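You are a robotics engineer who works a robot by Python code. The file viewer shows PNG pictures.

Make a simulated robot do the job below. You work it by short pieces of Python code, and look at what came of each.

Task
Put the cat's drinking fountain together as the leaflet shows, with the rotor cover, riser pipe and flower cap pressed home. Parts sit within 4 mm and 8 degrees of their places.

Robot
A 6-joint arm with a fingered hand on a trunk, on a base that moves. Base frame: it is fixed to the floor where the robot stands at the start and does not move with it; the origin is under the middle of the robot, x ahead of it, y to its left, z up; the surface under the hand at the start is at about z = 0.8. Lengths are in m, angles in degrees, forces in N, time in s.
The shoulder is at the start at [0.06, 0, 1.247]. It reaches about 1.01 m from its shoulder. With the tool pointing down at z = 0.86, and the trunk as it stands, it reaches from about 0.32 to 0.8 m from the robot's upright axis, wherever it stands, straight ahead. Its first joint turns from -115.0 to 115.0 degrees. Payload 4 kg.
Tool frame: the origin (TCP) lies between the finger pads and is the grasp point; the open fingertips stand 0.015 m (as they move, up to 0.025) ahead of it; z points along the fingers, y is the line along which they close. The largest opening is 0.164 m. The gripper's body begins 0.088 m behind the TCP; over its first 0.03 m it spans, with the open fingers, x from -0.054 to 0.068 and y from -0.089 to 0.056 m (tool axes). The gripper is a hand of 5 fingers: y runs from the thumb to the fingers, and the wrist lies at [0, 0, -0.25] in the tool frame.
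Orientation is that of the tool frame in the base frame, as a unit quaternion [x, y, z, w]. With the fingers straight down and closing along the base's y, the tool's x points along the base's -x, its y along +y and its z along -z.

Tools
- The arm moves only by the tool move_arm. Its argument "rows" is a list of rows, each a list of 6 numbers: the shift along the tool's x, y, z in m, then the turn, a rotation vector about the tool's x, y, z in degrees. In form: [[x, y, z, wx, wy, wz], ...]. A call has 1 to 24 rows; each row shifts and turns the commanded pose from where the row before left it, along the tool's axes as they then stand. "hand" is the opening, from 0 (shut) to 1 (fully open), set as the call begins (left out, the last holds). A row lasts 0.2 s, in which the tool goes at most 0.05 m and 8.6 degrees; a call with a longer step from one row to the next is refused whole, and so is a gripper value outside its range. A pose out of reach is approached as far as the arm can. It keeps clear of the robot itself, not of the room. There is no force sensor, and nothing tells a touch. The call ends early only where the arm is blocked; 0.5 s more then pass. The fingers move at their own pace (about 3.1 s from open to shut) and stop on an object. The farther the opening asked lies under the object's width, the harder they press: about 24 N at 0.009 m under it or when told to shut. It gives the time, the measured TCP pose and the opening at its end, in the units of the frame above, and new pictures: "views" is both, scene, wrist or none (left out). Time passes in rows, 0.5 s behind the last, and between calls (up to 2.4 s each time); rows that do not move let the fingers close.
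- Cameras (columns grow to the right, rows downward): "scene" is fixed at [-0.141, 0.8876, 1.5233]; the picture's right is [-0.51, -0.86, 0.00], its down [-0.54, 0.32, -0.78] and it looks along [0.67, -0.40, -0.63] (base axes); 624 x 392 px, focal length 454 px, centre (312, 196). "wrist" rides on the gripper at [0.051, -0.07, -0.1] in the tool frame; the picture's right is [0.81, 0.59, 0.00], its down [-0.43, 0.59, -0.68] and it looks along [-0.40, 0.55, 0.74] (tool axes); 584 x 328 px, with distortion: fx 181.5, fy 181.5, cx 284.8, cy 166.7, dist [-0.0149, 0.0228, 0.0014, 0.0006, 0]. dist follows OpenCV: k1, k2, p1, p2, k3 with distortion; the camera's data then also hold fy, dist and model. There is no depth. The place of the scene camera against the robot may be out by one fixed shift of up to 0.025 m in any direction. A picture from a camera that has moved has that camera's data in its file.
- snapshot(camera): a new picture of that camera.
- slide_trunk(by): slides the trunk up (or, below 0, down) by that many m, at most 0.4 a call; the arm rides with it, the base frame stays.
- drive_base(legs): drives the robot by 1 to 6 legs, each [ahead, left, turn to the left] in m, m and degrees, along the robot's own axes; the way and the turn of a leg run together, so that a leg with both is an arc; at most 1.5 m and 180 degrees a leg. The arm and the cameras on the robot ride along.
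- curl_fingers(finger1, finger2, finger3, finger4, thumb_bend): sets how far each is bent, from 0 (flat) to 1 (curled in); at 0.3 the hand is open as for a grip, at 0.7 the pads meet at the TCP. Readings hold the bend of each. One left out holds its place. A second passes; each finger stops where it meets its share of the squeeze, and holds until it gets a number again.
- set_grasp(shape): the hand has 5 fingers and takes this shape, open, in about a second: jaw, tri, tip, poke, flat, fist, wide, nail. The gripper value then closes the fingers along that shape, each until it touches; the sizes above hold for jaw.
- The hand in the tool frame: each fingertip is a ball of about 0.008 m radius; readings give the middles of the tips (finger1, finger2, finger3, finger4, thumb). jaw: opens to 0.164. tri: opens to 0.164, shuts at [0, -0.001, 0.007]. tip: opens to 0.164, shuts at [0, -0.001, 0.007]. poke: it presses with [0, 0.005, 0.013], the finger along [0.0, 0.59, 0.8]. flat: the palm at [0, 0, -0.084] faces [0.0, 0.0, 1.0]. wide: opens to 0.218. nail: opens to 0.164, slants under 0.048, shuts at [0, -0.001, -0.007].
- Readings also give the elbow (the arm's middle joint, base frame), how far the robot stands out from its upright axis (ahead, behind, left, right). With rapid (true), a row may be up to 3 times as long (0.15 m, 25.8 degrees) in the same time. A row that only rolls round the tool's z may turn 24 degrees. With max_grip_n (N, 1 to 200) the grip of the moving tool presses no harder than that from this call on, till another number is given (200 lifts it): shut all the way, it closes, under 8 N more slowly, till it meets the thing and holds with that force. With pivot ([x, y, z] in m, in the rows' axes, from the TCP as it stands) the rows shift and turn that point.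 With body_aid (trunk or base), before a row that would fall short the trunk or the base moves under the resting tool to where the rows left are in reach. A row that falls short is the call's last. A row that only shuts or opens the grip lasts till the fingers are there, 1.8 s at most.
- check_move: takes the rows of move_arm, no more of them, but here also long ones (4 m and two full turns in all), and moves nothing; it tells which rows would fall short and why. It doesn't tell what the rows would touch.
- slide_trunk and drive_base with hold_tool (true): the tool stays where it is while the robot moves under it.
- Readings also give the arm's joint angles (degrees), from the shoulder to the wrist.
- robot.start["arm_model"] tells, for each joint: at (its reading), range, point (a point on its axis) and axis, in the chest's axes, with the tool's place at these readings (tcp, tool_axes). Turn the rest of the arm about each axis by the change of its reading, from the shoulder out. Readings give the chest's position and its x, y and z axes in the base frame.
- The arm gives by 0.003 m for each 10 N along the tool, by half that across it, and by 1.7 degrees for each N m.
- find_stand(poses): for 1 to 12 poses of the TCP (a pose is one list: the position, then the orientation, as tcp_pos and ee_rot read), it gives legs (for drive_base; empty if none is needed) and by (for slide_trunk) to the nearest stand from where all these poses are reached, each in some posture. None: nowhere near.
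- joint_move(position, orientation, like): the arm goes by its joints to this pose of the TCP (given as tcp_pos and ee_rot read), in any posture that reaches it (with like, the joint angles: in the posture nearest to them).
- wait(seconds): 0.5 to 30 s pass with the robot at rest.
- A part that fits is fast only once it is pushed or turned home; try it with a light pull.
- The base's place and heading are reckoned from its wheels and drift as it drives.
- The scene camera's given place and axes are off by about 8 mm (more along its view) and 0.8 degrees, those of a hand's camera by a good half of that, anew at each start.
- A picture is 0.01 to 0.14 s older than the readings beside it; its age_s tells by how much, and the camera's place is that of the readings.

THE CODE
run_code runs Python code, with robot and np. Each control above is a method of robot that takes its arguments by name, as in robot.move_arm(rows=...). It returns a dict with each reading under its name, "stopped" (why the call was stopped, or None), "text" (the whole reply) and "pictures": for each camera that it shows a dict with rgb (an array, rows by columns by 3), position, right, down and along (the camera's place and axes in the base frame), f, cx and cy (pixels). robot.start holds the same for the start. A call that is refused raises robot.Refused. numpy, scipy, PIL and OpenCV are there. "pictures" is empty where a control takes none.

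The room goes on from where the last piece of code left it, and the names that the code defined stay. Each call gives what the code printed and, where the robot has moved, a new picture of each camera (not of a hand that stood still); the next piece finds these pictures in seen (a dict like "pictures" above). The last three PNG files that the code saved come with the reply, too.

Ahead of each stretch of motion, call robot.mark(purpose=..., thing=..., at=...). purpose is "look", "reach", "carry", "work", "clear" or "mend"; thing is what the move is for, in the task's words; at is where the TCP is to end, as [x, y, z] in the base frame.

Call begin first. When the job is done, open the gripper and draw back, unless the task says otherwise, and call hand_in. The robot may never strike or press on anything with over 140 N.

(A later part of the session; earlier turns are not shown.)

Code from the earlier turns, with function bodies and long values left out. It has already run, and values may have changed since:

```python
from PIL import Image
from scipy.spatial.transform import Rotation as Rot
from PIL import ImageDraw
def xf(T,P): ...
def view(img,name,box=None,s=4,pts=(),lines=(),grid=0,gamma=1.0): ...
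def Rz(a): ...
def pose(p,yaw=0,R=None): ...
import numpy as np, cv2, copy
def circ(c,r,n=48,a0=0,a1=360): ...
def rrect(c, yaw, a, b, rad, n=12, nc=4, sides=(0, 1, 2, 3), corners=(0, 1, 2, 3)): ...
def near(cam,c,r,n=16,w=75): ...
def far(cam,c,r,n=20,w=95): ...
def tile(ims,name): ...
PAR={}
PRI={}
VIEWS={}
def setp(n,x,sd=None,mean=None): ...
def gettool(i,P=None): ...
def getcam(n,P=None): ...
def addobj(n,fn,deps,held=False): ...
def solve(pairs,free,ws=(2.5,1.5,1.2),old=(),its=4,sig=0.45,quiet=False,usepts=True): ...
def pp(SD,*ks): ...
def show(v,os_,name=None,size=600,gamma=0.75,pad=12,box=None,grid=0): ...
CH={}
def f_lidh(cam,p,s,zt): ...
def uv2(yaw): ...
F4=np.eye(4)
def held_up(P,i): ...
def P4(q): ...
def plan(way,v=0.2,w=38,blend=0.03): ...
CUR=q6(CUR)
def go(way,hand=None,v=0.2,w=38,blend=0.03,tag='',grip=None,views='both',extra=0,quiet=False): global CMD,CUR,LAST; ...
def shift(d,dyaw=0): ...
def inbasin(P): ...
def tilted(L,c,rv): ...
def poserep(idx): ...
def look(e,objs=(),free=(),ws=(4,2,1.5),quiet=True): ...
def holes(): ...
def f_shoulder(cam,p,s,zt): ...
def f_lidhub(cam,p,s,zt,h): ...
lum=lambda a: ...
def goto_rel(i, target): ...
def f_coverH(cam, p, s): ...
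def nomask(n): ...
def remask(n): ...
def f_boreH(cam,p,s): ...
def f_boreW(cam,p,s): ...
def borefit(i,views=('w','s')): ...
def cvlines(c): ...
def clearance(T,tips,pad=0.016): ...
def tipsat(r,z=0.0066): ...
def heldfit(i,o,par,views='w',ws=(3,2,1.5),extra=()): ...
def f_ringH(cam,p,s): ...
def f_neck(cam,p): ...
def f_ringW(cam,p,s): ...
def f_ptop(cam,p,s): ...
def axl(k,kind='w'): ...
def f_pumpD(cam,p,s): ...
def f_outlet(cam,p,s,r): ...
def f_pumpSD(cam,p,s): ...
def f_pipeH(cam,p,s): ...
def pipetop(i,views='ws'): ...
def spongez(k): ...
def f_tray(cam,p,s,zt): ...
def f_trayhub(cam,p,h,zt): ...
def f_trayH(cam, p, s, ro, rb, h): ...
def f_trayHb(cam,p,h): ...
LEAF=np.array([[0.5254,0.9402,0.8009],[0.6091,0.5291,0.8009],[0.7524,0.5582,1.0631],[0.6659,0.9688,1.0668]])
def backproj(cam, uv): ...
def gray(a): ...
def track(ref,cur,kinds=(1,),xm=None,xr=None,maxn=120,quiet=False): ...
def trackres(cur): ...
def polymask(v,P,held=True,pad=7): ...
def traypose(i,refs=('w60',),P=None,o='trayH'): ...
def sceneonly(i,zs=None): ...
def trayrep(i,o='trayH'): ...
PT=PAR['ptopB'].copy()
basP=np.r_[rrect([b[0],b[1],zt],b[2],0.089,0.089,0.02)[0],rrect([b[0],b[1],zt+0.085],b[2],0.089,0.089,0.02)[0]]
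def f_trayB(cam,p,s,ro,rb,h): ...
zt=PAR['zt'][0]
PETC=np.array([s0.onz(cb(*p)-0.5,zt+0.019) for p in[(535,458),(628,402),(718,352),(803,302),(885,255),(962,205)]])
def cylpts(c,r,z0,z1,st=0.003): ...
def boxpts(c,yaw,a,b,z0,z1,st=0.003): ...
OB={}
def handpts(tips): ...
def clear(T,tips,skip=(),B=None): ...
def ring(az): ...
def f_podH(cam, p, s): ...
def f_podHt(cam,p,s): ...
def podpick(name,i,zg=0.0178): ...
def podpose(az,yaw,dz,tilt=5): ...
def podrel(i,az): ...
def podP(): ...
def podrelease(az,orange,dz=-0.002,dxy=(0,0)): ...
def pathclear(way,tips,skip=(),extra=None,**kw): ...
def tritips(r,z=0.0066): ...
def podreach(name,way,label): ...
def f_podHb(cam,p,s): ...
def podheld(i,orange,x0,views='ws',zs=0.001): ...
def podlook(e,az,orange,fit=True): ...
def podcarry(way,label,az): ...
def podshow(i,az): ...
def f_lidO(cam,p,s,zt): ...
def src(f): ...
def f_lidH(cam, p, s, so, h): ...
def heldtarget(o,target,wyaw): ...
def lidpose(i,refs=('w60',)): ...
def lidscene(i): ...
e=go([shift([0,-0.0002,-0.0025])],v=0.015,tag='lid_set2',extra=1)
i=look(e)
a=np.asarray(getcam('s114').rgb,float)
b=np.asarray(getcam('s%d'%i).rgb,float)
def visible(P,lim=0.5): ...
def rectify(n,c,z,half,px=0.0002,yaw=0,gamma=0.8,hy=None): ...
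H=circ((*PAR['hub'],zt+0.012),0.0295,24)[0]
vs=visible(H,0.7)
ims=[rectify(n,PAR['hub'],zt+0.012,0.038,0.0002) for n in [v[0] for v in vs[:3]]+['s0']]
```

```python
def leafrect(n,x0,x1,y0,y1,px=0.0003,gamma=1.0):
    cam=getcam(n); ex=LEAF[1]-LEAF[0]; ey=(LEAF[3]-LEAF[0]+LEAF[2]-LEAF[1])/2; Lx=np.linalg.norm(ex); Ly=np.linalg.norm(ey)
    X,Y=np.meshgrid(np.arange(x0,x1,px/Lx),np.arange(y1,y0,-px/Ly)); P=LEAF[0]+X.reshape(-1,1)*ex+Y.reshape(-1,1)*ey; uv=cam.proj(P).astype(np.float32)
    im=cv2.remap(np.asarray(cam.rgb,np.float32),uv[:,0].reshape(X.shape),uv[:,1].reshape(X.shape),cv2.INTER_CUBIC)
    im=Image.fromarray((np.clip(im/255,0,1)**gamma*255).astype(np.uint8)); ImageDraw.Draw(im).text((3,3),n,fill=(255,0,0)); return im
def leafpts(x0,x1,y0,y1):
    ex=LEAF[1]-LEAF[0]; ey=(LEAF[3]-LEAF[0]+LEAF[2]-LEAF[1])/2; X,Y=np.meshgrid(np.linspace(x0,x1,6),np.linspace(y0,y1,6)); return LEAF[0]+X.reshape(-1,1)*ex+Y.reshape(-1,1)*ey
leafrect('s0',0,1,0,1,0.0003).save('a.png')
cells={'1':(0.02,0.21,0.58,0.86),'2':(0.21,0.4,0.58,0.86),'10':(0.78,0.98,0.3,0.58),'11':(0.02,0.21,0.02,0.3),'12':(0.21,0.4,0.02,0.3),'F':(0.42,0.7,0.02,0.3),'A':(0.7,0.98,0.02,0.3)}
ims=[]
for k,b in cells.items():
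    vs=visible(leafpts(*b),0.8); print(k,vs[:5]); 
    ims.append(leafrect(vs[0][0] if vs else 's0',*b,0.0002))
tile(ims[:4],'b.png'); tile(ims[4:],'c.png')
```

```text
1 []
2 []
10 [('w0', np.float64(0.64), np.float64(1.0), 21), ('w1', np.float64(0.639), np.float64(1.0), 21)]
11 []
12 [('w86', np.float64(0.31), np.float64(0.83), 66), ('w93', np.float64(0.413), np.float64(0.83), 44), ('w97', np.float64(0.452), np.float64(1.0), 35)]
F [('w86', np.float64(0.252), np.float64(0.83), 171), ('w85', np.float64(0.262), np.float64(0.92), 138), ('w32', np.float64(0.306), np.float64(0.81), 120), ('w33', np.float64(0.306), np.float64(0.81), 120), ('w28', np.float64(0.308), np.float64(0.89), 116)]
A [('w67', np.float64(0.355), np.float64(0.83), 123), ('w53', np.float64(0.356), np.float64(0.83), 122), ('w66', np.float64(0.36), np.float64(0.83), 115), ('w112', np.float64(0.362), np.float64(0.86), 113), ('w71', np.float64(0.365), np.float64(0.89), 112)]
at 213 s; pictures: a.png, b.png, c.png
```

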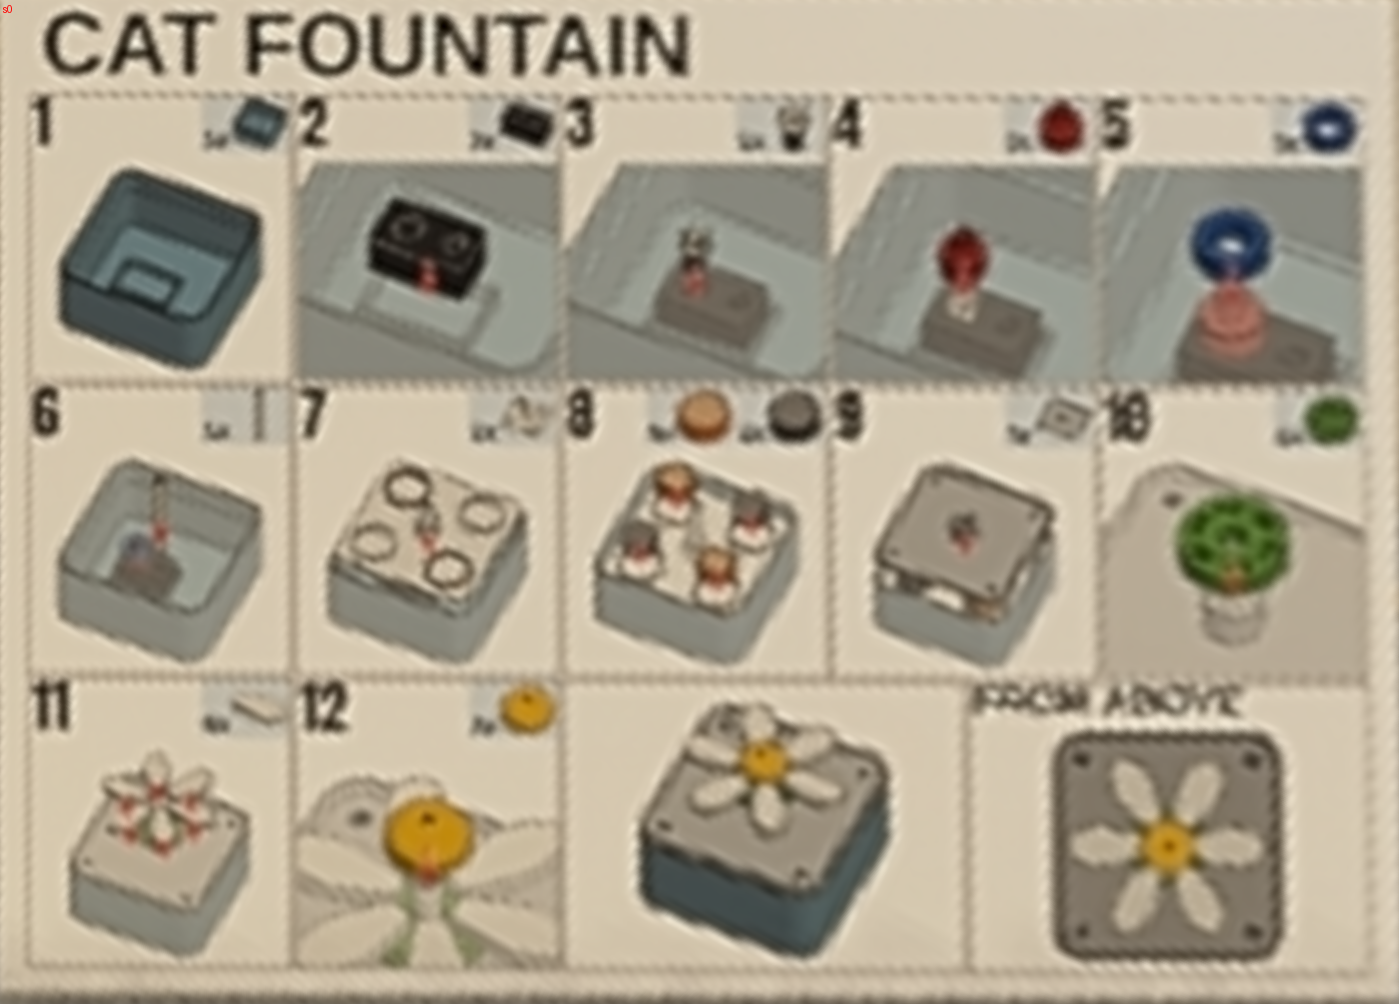

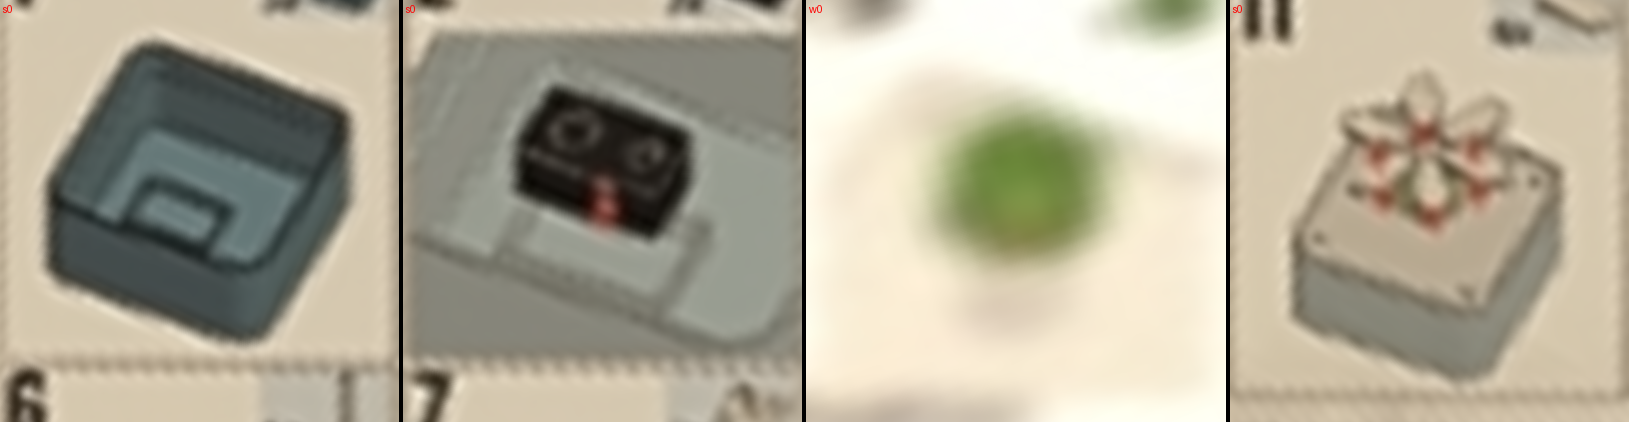

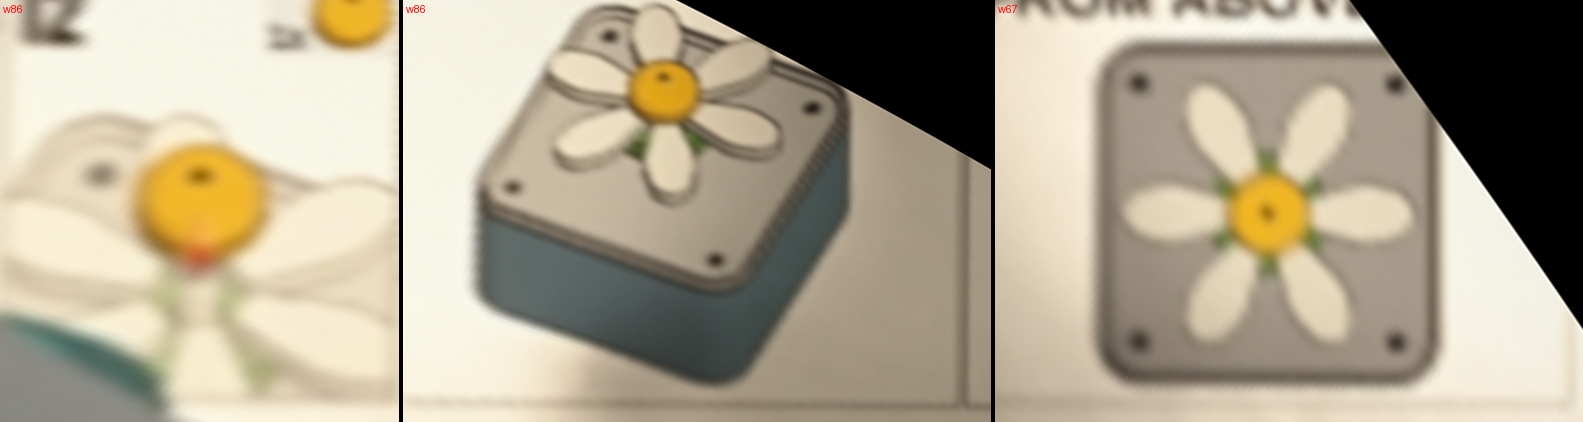

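```python
def f_hubT(cam,p,s,k):
    # p: middle of the top, yaw (a slot), tilt; s: radius,height,bore; k: slot r, half radial, half tangential
    L=[circ(p[:3],s[2],16)+(-1,)]
    for a in p[3]+60*np.arange(6):
        u,v=uv2(a); L.append(rrect(np.asarray(p[:3])+u*k[0],a,k[1],k[2],0.0002,n=3,nc=0)+(-1,))
    return tilted(L,p[:3],p[4:6])
def f_hubO(cam,p,s):
    return tilted([far(cam,p[:3],s[0],24,88)+(1,),near(cam,(p[0],p[1],p[2]-s[1]),s[0],16,70)+(1,)],p[:3],p[4:6])
green=lambda a:(a[...,2]-a[...,1])*1.0
print(CH.get('hub'), PAR['hubS'])
setp('hubW',[*PAR['hub'],zt+0.012,95,0,0],[0.003,0.003,0.0005,5,1e-8,1e-8]); setp('slotS',[0.020,0.003,0.0057],[0.001]*3); setp('hubS',PAR['hubS'],[0.001,0.0005,0.001])
addobj('hubT',f_hubT,['hubW','hubS','slotS']); addobj('hubO',f_hubO,['hubW','hubS']); CH['hubO']=CH.get('hub',green); CH['hubT']=lambda a:a[...,1]*1.0
vs=['w6','w12','w18','s0']
SD=solve([(n,o) for n in vs for o in ('hubT','hubO')],['hubW','slotS','hubS'],ws=(1.5,1.2,1.0)); pp(SD)
tile([show(n,['hubT','hubO'],size=380,pad=5) for n in vs],'a.png')
b=PAR['basin']; OB['lid']=np.r_[boxpts(b[:2],b[2],0.087,0.087,zt+0.083,zt+0.088),cylpts(PT,0.0155,zt+0.085,zt+0.105)]
for k in ['or1','or2','bl1','bl2','trayhub']: OB.pop(k,None)
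h=PAR['hubW']
for yw in (-25,-10,5,20,35):
    print(yw,clear(pose([h[0],h[1],zt+0.016],yw),tipsat(0.0435),skip=['hub']))
```

```text
<function <lambda> at 0x7fda7bbb27a0> [0.0295 0.012  0.007 ]
w6/hubT:88,0.23 w6/hubO:40,0.13 w12/hubT:88,0.25 w12/hubO:38,0.10 w18/hubT:87,0.24 w18/hubO:33,0.10 s0/hubT:88,0.14 s0/hubO:40,0.09
  hubW [ 0.4651  0.8928  0.8133 95.2531  0.      0.    ] sd(e-3) [  0.1   0.1   0.1 247.9   0.    0. ]
  slotS [0.0199 0.0028 0.0056] sd(e-3) [0.1 0.1 0.1]
  hubS [0.0295 0.012  0.0072] sd(e-3) [0.1 0.2 0.1]
-25 (np.float64(12.4), 'leaflet', 2)
-10 (np.float64(17.9), 'leaflet', 2)
5 (np.float64(14.7), 'leaflet', 3)
20 (np.float64(10.8), 'leaflet', 3)
35 (np.float64(10.4), 'leaflet', 3)
at 213 s; pictures: a.png
```

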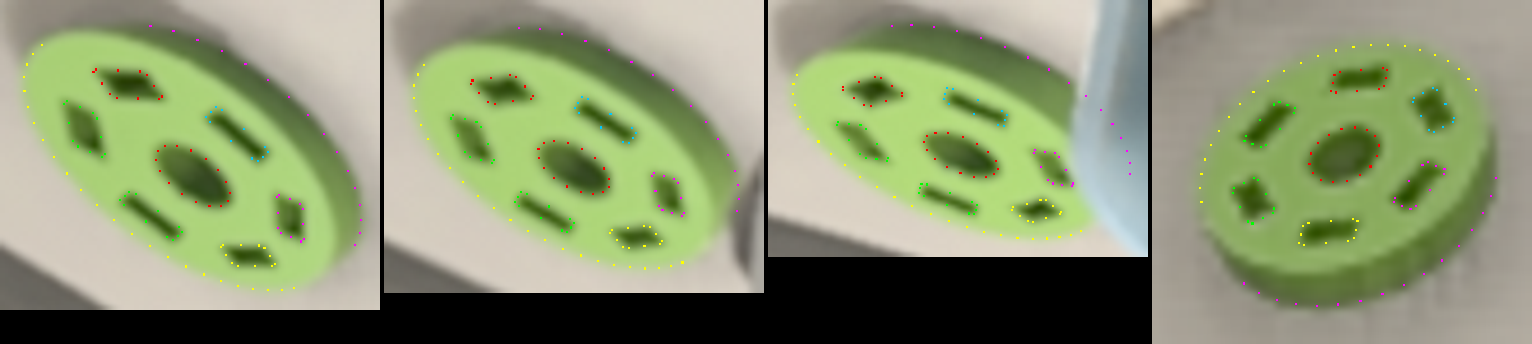

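```python
h=PAR['hubW']; YH=-5
robot.mark(purpose='clear',thing='grey lid',at=[CUR[0],CUR[1],0.97])
e=go([shift([0,0,0.002])],hand=0.26,v=0.02,tag='lid_open',extra=2,views='none'); e['contact']=True; print(np.array(e['r']['fingertips']))
way=[[CUR[0],CUR[1],0.985,CUR[3],0,0],[0.44,0.85,0.975,0,0,0],[h[0],h[1],0.91,YH,0,0],[h[0],h[1],0.858,YH,0,0]]
cl=pathclear(way,tipsat(0.0435),skip=['lid'],blend=0.025); cl2=pathclear(way,tipsat(0.030),skip=['lid'],blend=0.025); print(cl,cl2); assert cl[0]>8 and cl2[0]>8
Q=plan(way,0.2,38,0.025); print([clear(P4(q),tipsat(0.0435))[0] for q in Q])
robot.mark(purpose='reach',thing='green hub',at=[h[0],h[1],zt+0.016])
e=go(way,hand=0.43,v=0.2,blend=0.025,tag='hub_above',extra=1)
i=look(e,['hubT','hubO']); n='w%d'%i
setp('lidW',[*PAR['basin'][:2],zt+0.0795,11.2,0,0],[0.002,0.002,0.002,2,1,1]); SD=solve([('s%d'%i,'lidW')],['lidW'],ws=(2,1.5,1.5)); pp(SD); print(inbasin(PAR['lidW'][:3]))
tile([show(n,['hubT','hubO'],size=500,pad=25),show('s%d'%i,['lidW','ptopB','basinO'],size=600,pad=10)],'a.png')
```

```text
#116 lid_open t=214.0 tcp [0.3622 0.6907 0.9035] d_cmd(mm) [ 0.8 -0.  -2.4] w 0.0402 bend [0.61, 0.6, 0.6, 0.61, 0.61]
[[ 0.0257 -0.0077  0.0052]
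 [ 0.0158  0.023   0.0059]
 [-0.0169  0.0234  0.0066]
 [-0.0263 -0.0077  0.0067]
 [ 0.0003 -0.0271  0.0064]]
(np.float64(26.0), 'pipe', 2, [0.361, 0.691, 0.926, 11.744]) (np.float64(12.5), 'pipe', 2, [0.361, 0.691, 0.926, 11.744])
[np.float64(20.6), np.float64(31.1), np.float64(33.2), np.float64(38.7), np.float64(61.9), np.float64(72.3), np.float64(62.5), np.float64(48.5), np.float64(40.7), np.float64(34.1), np.float64(30.9)]
#117 hub_above t=217.2 tcp [0.4648 0.894  0.8568] d_cmd(mm) [-0.3  1.2 -1.2] w 0.0710 | cam-derived d(mm) [-0.1 -0.1 -0.9] rot [-0.22 -0.13 -0.06] bend [0.53, 0.53, 0.53, 0.53, 0.53]
w117/hubT:87,0.25 w117/hubO:36,0.14
 tool [0.4639 0.8932 0.8568] minus cmd [-1.3  0.4 -1.2] rot [-0.21 -0.07 -0.06]
s117/lidW:156,0.15
  lidW [ 0.3632  0.6928  0.88   11.1873 -0.0323  0.3025] sd(e-3) [  1.    0.5   1.2 250.1 315.  282.4]
[[ 0.0294 -0.0574 78.6794]]
at 217 s; pictures: scene, wrist, a.png
```

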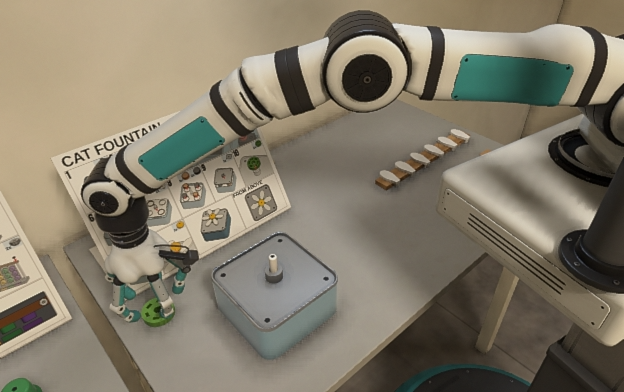

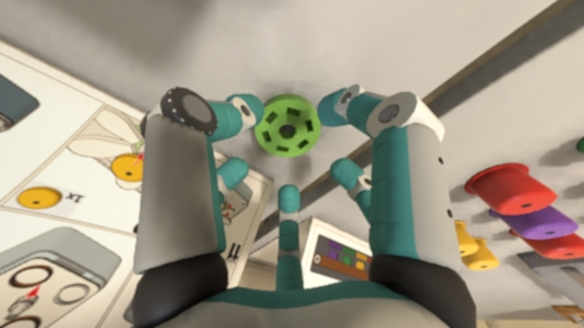

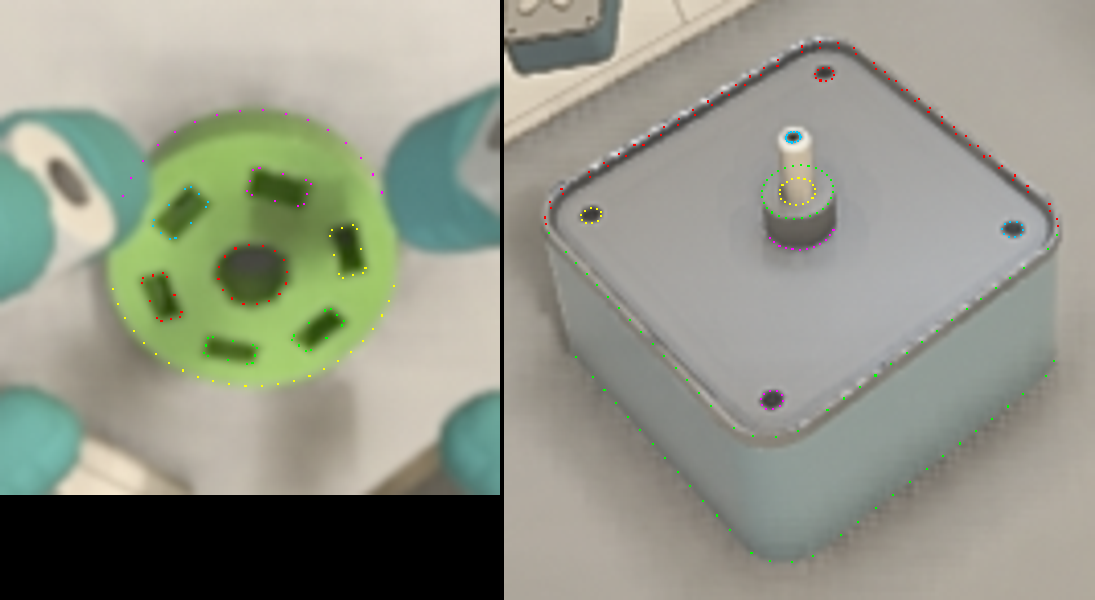

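```python
setp('lidW',[*PAR['basin'][:2],zt+0.0793,11.2,0,0],[0.001,0.001,0.0005,1,0.2,0.2]); SD=solve([('s%d'%i,'lidW')],['lidW'],ws=(1.5,)); pp(SD)
h=PAR['hubW']; d=goto_rel(i,[h[0],h[1],zt+0.0160]); print(d)
e=go([shift(d*[1,1,0.4]),shift(d)],v=0.07,blend=0.004,tag='hub_down',extra=1)
i=look(e,['hubT','hubO']); print((gettool(i)[:3,3]-[h[0],h[1],zt])*1e3)
tile([show('w%d'%i,['hubT','hubO'],size=600,pad=35),show('s%d'%i,['hubT','hubO'],size=600,pad=25)],'a.png')
```

```text
s117/lidW:155,0.16
  lidW [ 0.363   0.6929  0.8804 11.2317  0.0104  0.1033] sd(e-3) [  0.4   0.3   0.4 225.3 169.4 160.8]
[ 0.0013 -0.0004 -0.0395]
#118 hub_down t=218.6 tcp [0.4665 0.8918 0.8188] d_cmd(mm) [ 0.1 -0.6  0.3] w 0.0710 | cam-derived d(mm) [0.1 1.1 2.6] rot [-0.11 -0.07 -0.06] bend [0.53, 0.53, 0.53, 0.53, 0.53]
w118/hubT:87,0.24 w118/hubO:30,0.22
 tool [0.466  0.8929 0.819 ] minus cmd [-0.4  0.5  0.5] rot [-0.11 -0.05 -0.07]
[ 0.8398  0.0598 17.7279]
at 219 s; pictures: scene, wrist, a.png
```

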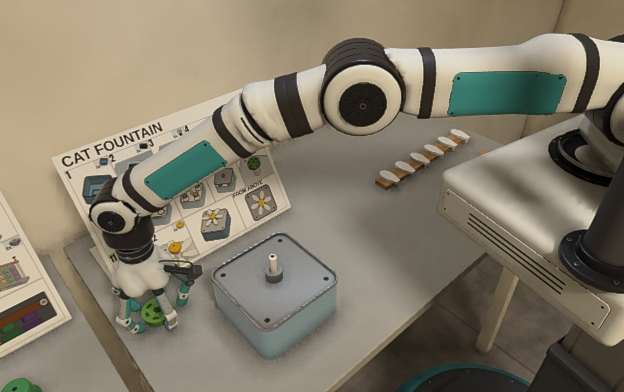

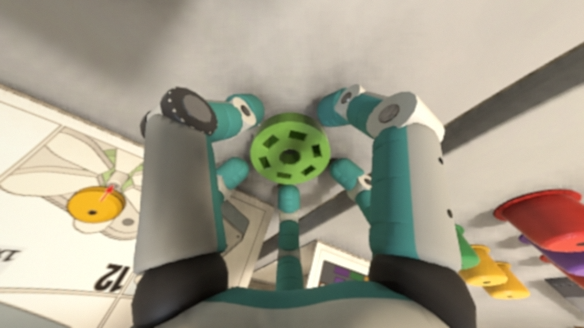

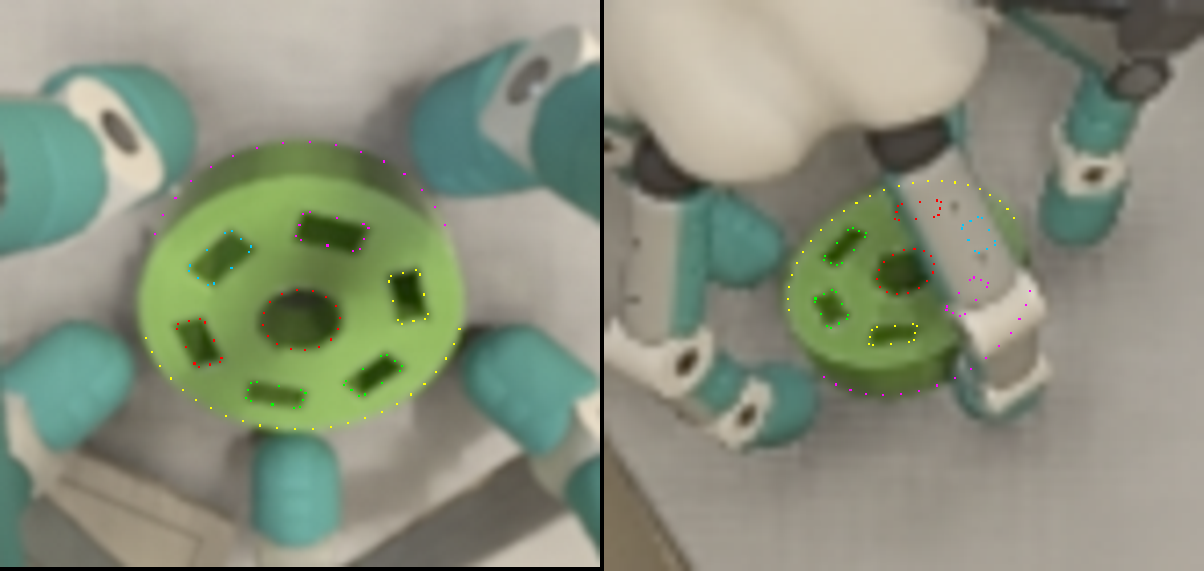

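```python
e=go([shift([-0.0005,0,-0.0021])],v=0.03,tag='hub_down2',views='none')
e=go([],hand=0,grip=10,tag='hub_grip',extra=2,views='none'); e['contact']=True; z0=e['r']['tcp_pos'][2]; print(np.array(e['r']['fingertips']))
robot.mark(purpose='carry',thing='green hub',at=[PT[0],PT[1],0.922])
e=go([shift([-0.002,-0.001,0.04])],v=0.09,tag='hub_lift',extra=1); print(np.array(e['r']['fingertips']))
i=look(e)
setp('hubH',[0,0,zt+0.012-z0,95.25-YH,0,0],[0.002,0.002,0.001,4,2,2]); addobj('hubHT',f_hubT,['hubH','hubS','slotS'],held_up); addobj('hubHO',f_hubO,['hubH','hubS'],held_up); CH['hubHT']=CH['hubT']; CH['hubHO']=CH['hubO']
SD=solve([(k+str(i),o) for k in 'ws' for o in('hubHT','hubHO')],['hubH'],ws=(3,2,1.5)); pp(SD)
tile([show(k+str(i),['hubHT','hubHO'],size=600,pad=25) for k in 'ws'],'a.png')
```

```text
#119 hub_down2 t=219.1 tcp [0.4665 0.8933 0.8163] d_cmd(mm) [ 0.6  0.9 -0.1] w 0.0710 bend [0.53, 0.53, 0.53, 0.53, 0.53]
#120 hub_grip t=220.7 tcp [0.4665 0.8933 0.8163] d_cmd(mm) [ 0.6  0.9 -0.1] w 0.0566 bend [0.57, 0.57, 0.57, 0.57, 0.56]
[[ 0.034  -0.0113  0.0059]
 [ 0.0219  0.028   0.0057]
 [-0.0203  0.0281  0.0054]
 [-0.0326 -0.0112  0.006 ]
 [-0.0006 -0.0351  0.0063]]
#121 hub_lift t=221.8 tcp [0.4647 0.8914 0.8565] d_cmd(mm) [0.8 0.  0.1] w 0.0566 | cam-derived d(mm) [2.2 1.9 2.4] rot [-0.13 -0.22 -0.17] bend [0.57, 0.57, 0.57, 0.57, 0.56]
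[[ 0.034  -0.0113  0.0059]
 [ 0.0219  0.028   0.0057]
 [-0.0203  0.0281  0.0054]
 [-0.0326 -0.0112  0.006 ]
 [-0.0006 -0.0351  0.0063]]
w121/hubHT:73,0.41 w121/hubHO:17,0.08 s121/hubHT:41,0.38 s121/hubHO:9,0.63
  hubH [ -0.0009  -0.0001  -0.0035 100.6407   0.2237  -0.6053] sd(e-3) [  0.1   0.2   0.3 310.3 423.4 418.5]
at 222 s; pictures: scene, wrist, a.png
```

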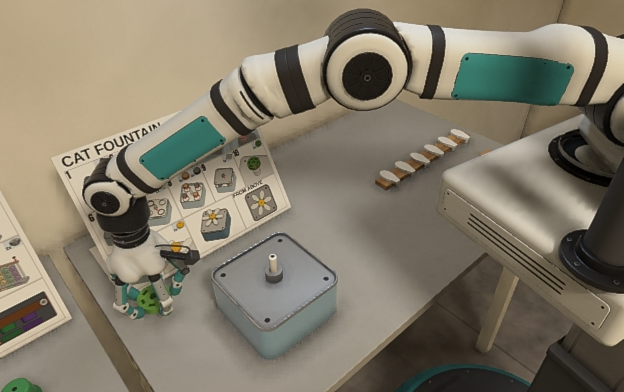

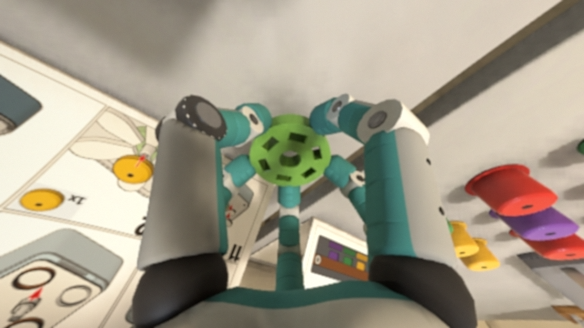

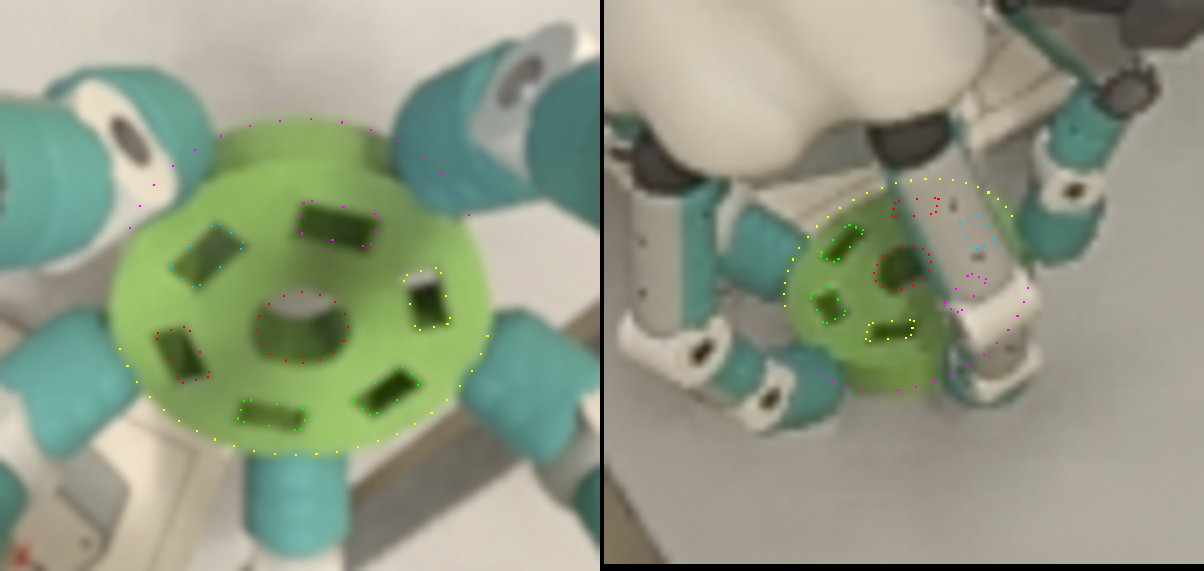

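```python
CH['hubHT']=lambda a:-(a[...,1]*0.5+ (a[...,1]-a[...,2])*1.0)*-1.0
SD=solve([('w%d'%i,o) for o in('hubHT','hubHO')],['hubH'],ws=(2,1.5)); pp(SD)
q=heldtarget('hubH',PT+[0,0,0.012+0.0065],PAR['basin'][2]); print(q)
ex=np.array([[*xf(F4,p),0.0,7] for p in cylpts((0,0),0.0295,-0.0155,-0.0035)]+[[*xf(F4,p),0.0,7] for p in cylpts((0,0),0.0295,-0.0156,-0.0155)])
way=[[0.455,0.875,0.94,-4,0,0],[0.41,0.785,0.977,-1,q[4],q[5]],[q[0]+0.002,q[1]+0.004,0.976,*q[3:]],q]
tp=np.array(LAST['fingertips']); cl=pathclear(way[:-1],tp,skip=['hub'],extra=ex,blend=0.03); print(cl, pathclear(way,tp,skip=['hub'],extra=ex,blend=0.03)); assert cl[0]>8
e=go(way,v=0.17,blend=0.03,tag='hub_over',extra=1)
i=look(e); n='w%d'%i
hubP=np.concatenate([circ((0,0,z),0.0295,24)[0] for z in(-0.0035,-0.0155)])
def f_lidB(cam,p,s,so,h):
    q=[p[0],p[1],p[3]]; Z=[p[2]]
    L=f_lidO(cam,q,so,Z)[:1]+[m+(np.ones(len(m[0]),bool),) for m in f_lidh(cam,q,s,Z)]
    return tilted(L,p[:3],p[4:6])
addobj('lidB',f_lidB,['lidW','lidS','lidOS','lidHubS'])
def hubpose(i):
    n='w%d'%i; hp=hubP+[*PAR['hubH'][:2],0]; xm=polymask(n,hp)|polymask(n,basP+[0,0,0.003],False)
    for it in range(2):
        for r_ in ('w60','w71'): track(r_,n,(1,3),xm,polymask(r_,basP,False),quiet=it==0)
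        PRI['hubH']=(PAR['hubH'].copy(),np.array([0.002,0.002,0.0004,3,1,1]))
        SD=solve([(n,'lidB'),(n,'hubHT'),(n,'hubHO'),('s%d'%i,'hubHT'),('s%d'%i,'hubHO')],['p%d'%i,'hubH'],ws=(2.5,1.5),quiet=it==0)
    trackres(n); pp(SD); poserep([i])
    T=gettool(i)@F4; p=PAR['hubH']; Rr=T[:3,:3]@Rot.from_rotvec([p[4],p[5],0],degrees=True).as_matrix()@Rz(p[3]); c=xf(T,p[:3])-Rr[:,2]*0.012
    print(' underside minus pipe top',((c-PT)*1e3).round(1),'in basin',inbasin(c).round(1),'yaw-basin',round(np.degrees(np.arctan2(Rr[1,0],Rr[0,0]))-PAR['basin'][2],2),'tilt',np.degrees(Rr[:2,2]).round(2))
    return c
c=hubpose(i)
tile([show(n,['hubHT','hubHO','lidB','ptopB'],size=800,box=(140,0,440,240)),show('s%d'%i,['hubHT','hubHO','ptopB'],size=600,pad=25)],'a.png')
```

```text
w121/hubHT:81,0.32 w121/hubHO:17,0.13
  hubH [ -0.0009  -0.0003  -0.0031 100.4597   0.0861   0.0362] sd(e-3) [  0.2   0.3   0.4 342.1 460.  494.3]
[ 0.3636  0.6928  0.9613  0.7127 -0.0857 -0.0373]
(np.float64(20.7), 'pipe', 7, [0.366, 0.697, 0.976, 0.713]) (np.float64(6.1), 'pipe', 7, [0.364, 0.693, 0.961, 0.713])
#122 hub_over t=224.4 tcp [0.3649 0.6931 0.9614] d_cmd(mm) [1.3 0.3 0.1] w 0.0569 | cam-derived d(mm) [0.9 0.9 0.4] rot [-0.12  0.13 -0.1 ] bend [0.57, 0.57, 0.57, 0.57, 0.56]
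 track w60 w122 [ 0 28  0  2] flow [-0.22  0.02]
 track w71 w122 [ 0 23  0  2] flow [-0.1  -0.07]
w122/lidB:19,0.20 w122/hubHT:82,0.31 w122/hubHO:17,0.21 s122/hubHT:61,0.19 s122/hubHO:8,0.25
 res w60 [0.16 0.11]
 res w71 [0.06 0.1 ]
  p122 [-0.     -0.0005  0.001  -0.0022 -0.0013 -0.0027] sd(e-3) [0.1 0.1 0.2 0.7 0.6 0.4]
  hubH [-0.0009 -0.0005 -0.0029 99.8706 -0.1067  0.0499] sd(e-3) [  0.1   0.1   0.2 303.7 351.3 370.8]
122 [-0.2 -1.  -1.3] [ 0.13 -0.07  0.16] | [-0.5 -0.4 -0.9] [ 0.15 -0.2   0.08] | [ 0.8 -0.1 -0.9] [0.01 0.06 0.05]
 underside minus pipe top [ 0.8 -0.2  5.8] in basin [[ -0.5  -0.2 144.2]] yaw-basin -0.53 tilt [0.07 0.19]
at 224 s; pictures: scene, wrist, a.png
```

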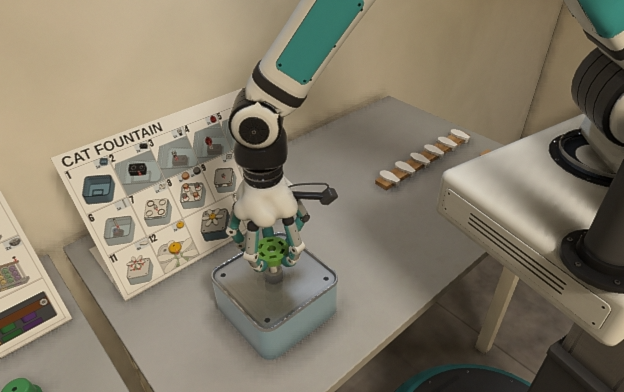

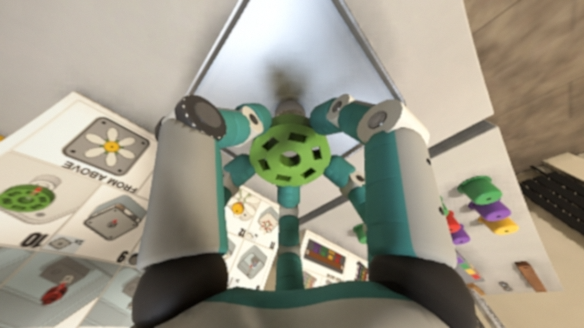

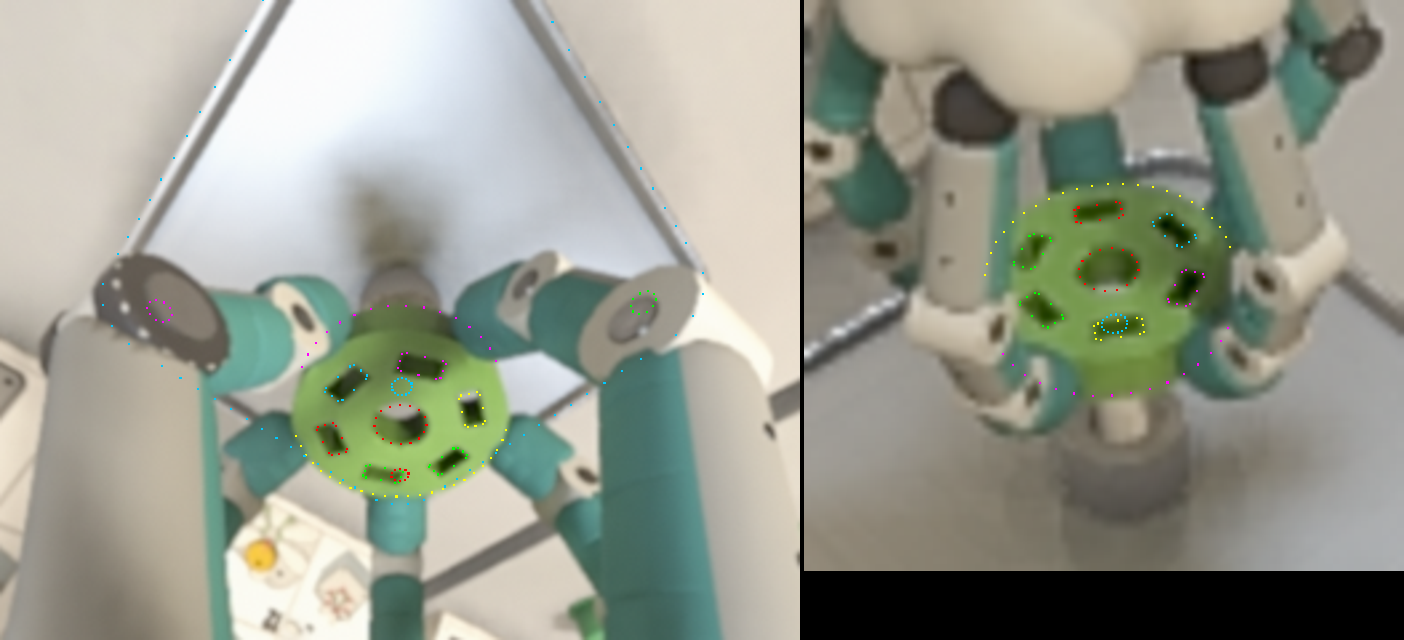

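```python
e=go([shift([-0.0008,0.0002,-0.003],0.5),shift([-0.0008,0.0002,-0.0105],0.5)],v=0.022,blend=0.001,tag='hub_on1',extra=1); e['contact']=True
i=look(e); n='w%d'%i; c=hubpose(i); print(np.array(e['r']['fingertips']))
tile([show(n,['hubHT','hubHO','ptopB'],size=600,pad=20),show('s%d'%i,['hubHT','hubHO','ptopB'],size=600,pad=25)],'a.png')
```

```text
#123 hub_on1 t=225.5 tcp [0.3623 0.6928 0.9509] d_cmd(mm) [-0.5 -0.2  0.1] w 0.0570 | cam-derived d(mm) [0.1 0.1 1.3] rot [ 0.18  0.02 -0.1 ] bend [0.57, 0.57, 0.57, 0.57, 0.56]
 track w60 w123 [ 0 30  0  3] flow [-0.14 -0.01]
 track w71 w123 [ 0 25  0  2] flow [ 0.02 -0.11]
w123/lidB:27,0.39 w123/hubHT:82,0.33 w123/hubHO:18,0.27 s123/hubHT:60,0.18 s123/hubHO:8,0.18
 res w60 [0.15 0.08]
 res w71 [0.09 0.12]
  p123 [ 0.0007  0.0001 -0.0004 -0.0013 -0.0016 -0.001 ] sd(e-3) [0.1 0.1 0.2 0.7 0.6 0.5]
  hubH [-0.0008 -0.0005 -0.0026 99.8782  0.8717 -0.6739] sd(e-3) [  0.1   0.1   0.2 316.6 363.7 415.4]
123 [-0.9 -0.  -0.5] [ 0.08 -0.09  0.06] | [-0.3  0.3  0.8] [ 0.06 -0.11  0.03] | [-0.8  0.1  0.8] [ 0.26 -0.07 -0.04]
 underside minus pipe top [-1.4  0.3 -2.7] in basin [[  0.5   1.8 135.8]] yaw-basin -0.11 tilt [-0.77 -1.06]
[[ 0.034  -0.0113  0.0059]
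 [ 0.0219  0.028   0.0057]
 [-0.0203  0.0281  0.0054]
 [-0.0332 -0.0119  0.0069]
 [-0.0006 -0.0351  0.0063]]
at 226 s; pictures: scene, wrist, a.png
```

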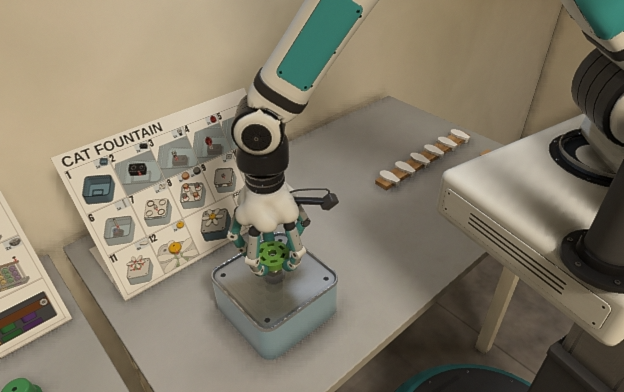

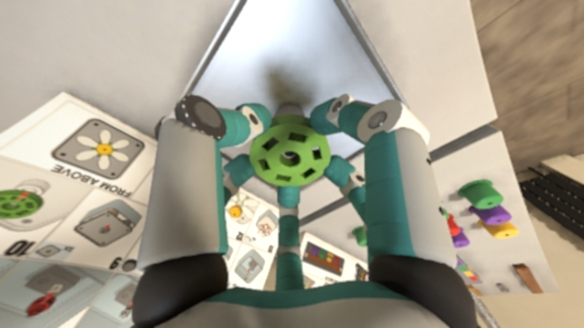

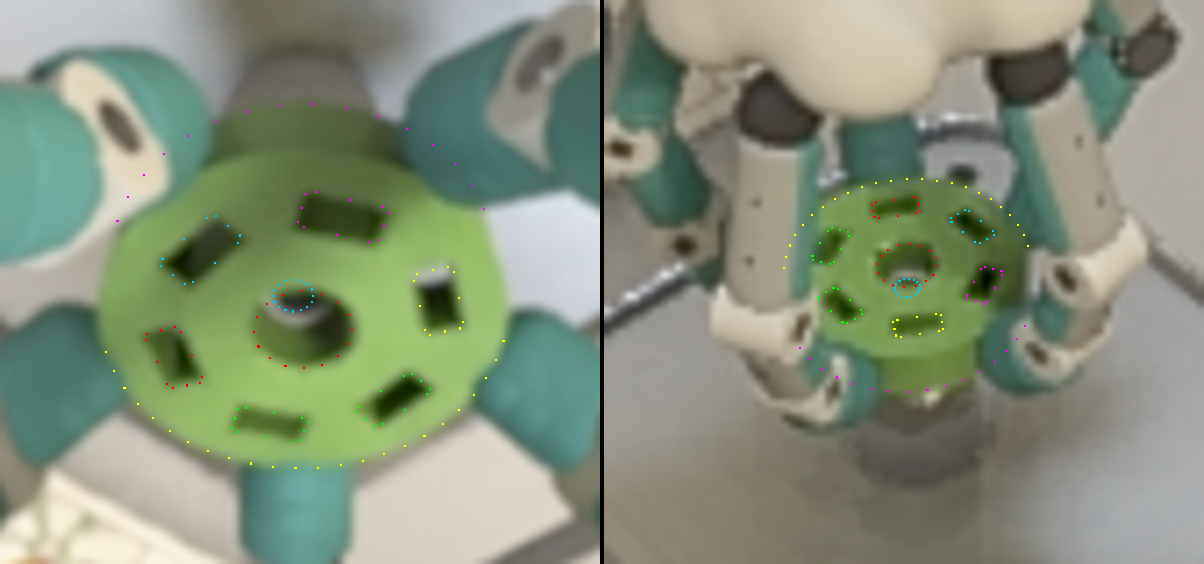

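```python
e=go([shift([0.0010,-0.0002,0.0])],v=0.01,tag='hub_on2',extra=1); e['contact']=True
i=look(e); n='w%d'%i; c=hubpose(i); print(np.array(e['r']['fingertips']))
tile([show(n,['hubHT','hubHO','ptopB'],size=600,pad=20),show('s%d'%i,['hubHT','hubHO','ptopB'],size=600,pad=25)],'a.png')
```

```text
#124 hub_on2 t=226.0 tcp [0.364  0.6925 0.9503] d_cmd(mm) [ 0.2 -0.3 -0.5] w 0.0570 | cam-derived d(mm) [ 1.3 -0.7  0.2] rot [ 0.19 -0.09 -0.06] bend [0.57, 0.57, 0.57, 0.57, 0.56]
 track w60 w124 [ 0 29  0  4] flow [-0.14  0.05]
 track w71 w124 [ 0 23  0  2] flow [-0.02 -0.05]
w124/lidB:29,0.24 w124/hubHT:82,0.28 w124/hubHO:18,0.27 s124/hubHT:61,0.14 s124/hubHO:9,0.46
 res w60 [0.16 0.21]
 res w71 [0.07 0.14]
  p124 [-0.0008 -0.0004  0.0018 -0.0028 -0.0014 -0.0019] sd(e-3) [0.1 0.1 0.2 0.7 0.6 0.4]
  hubH [ -0.001   -0.0005  -0.0026 100.0237   0.8391  -0.9289] sd(e-3) [  0.1   0.1   0.2 313.4 365.5 409.7]
124 [-0.  -0.  -2.2] [ 0.16 -0.08  0.11] | [ 1.1 -0.4 -1.4] [ 0.15 -0.2   0.11] | [ 1.3 -0.8 -2. ] [ 0.35 -0.16  0.05]
 underside minus pipe top [ 1.6 -0.7 -5.5] in basin [[ -1.2  -1.  133. ]] yaw-basin 0.12 tilt [-1.11 -1.13]
[[ 0.034  -0.0113  0.0059]
 [ 0.0219  0.028   0.0057]
 [-0.0203  0.0281  0.0054]
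 [-0.0332 -0.0119  0.0069]
 [-0.0006 -0.0351  0.0063]]
at 226 s; pictures: scene, wrist, a.png
```

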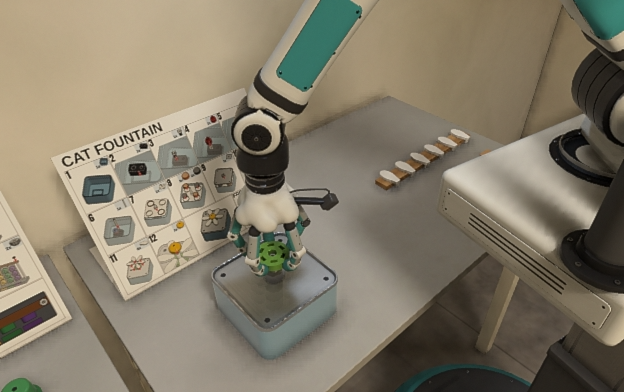

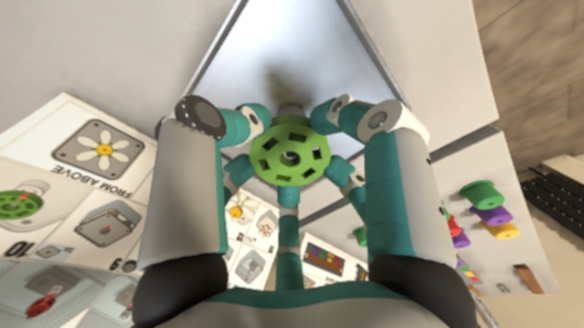

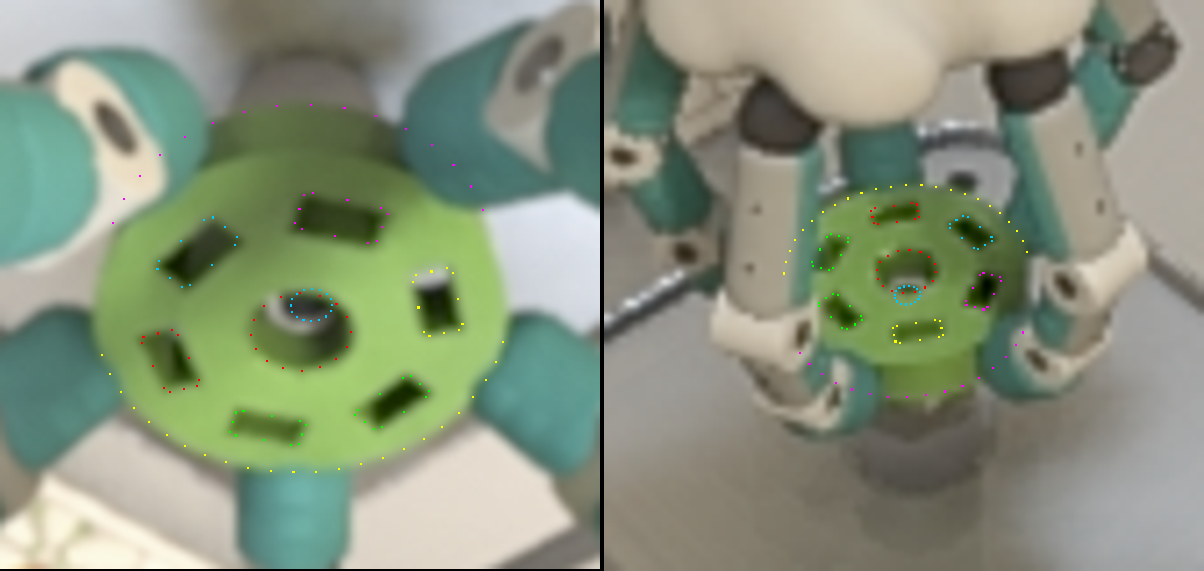

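```python
q=shift([-0.0004,0.0003,-0.006]); q[4:]+=[-0.5,0.5]
q2=shift([-0.0004,0.0003,-0.0295]); q2[4:]+=[-0.8,0.8]
e=go([q,q2],v=0.035,blend=0.002,tag='hub_set',extra=1); e['contact']=True
i=look(e); n='w%d'%i; c=hubpose(i); print(np.array(e['r']['fingertips']))
tile([show(n,['hubHT','hubHO','ptopB'],size=600,pad=20),show('s%d'%i,['hubHT','hubHO','ptopB','lidB'],size=700,pad=5)],'a.png')
```

```text
#125 hub_set t=227.5 tcp [0.3641 0.6927 0.9223] d_cmd(mm) [ 0.7 -0.4  1. ] w 0.0572 | cam-derived d(mm) [1.7 0.3 3.3] rot [ 0.13 -0.46 -0.1 ] bend [0.57, 0.57, 0.57, 0.57, 0.56]
 track w60 w125 [ 0 40  0  0] flow [-0.17  0.09]
 track w71 w125 [ 0 32  0  0] flow [-0.04 -0.07]
w125/lidB:35,0.20 w125/hubHT:75,0.35 w125/hubHO:14,0.12 s125/hubHT:57,0.22 s125/hubHO:9,0.23
 res w60 [0.2  0.23]
 res w71 [0.1  0.21]
  p125 [-0.0007 -0.0006  0.0006 -0.0041 -0.0021 -0.0024] sd(e-3) [0.1 0.1 0.2 0.8 0.7 0.4]
  hubH [ -0.001   -0.0008  -0.0025 100.7921   0.6822  -0.0069] sd(e-3) [  0.1   0.1   0.2 300.2 352.6 373.3]
125 [-0.2 -0.9 -2.5] [ 0.24 -0.11  0.13] | [ 0.8 -0.2 -0.2] [ 0.06 -0.26  0.1 ] | [ 1.4 -0.6  0.8] [ 0.37 -0.57  0.04]
 underside minus pipe top [  1.1  -0.7 -32.1] in basin [[ -1.1  -0.4 106.4]] yaw-basin 0.87 tilt [ 0.2  -0.16]
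[[ 0.034  -0.0113  0.0059]
 [ 0.0219  0.028   0.0057]
 [-0.0203  0.0281  0.0054]
 [-0.0331 -0.011   0.0059]
 [-0.0006 -0.0351  0.0063]]
at 228 s; pictures: scene, wrist, a.png
```

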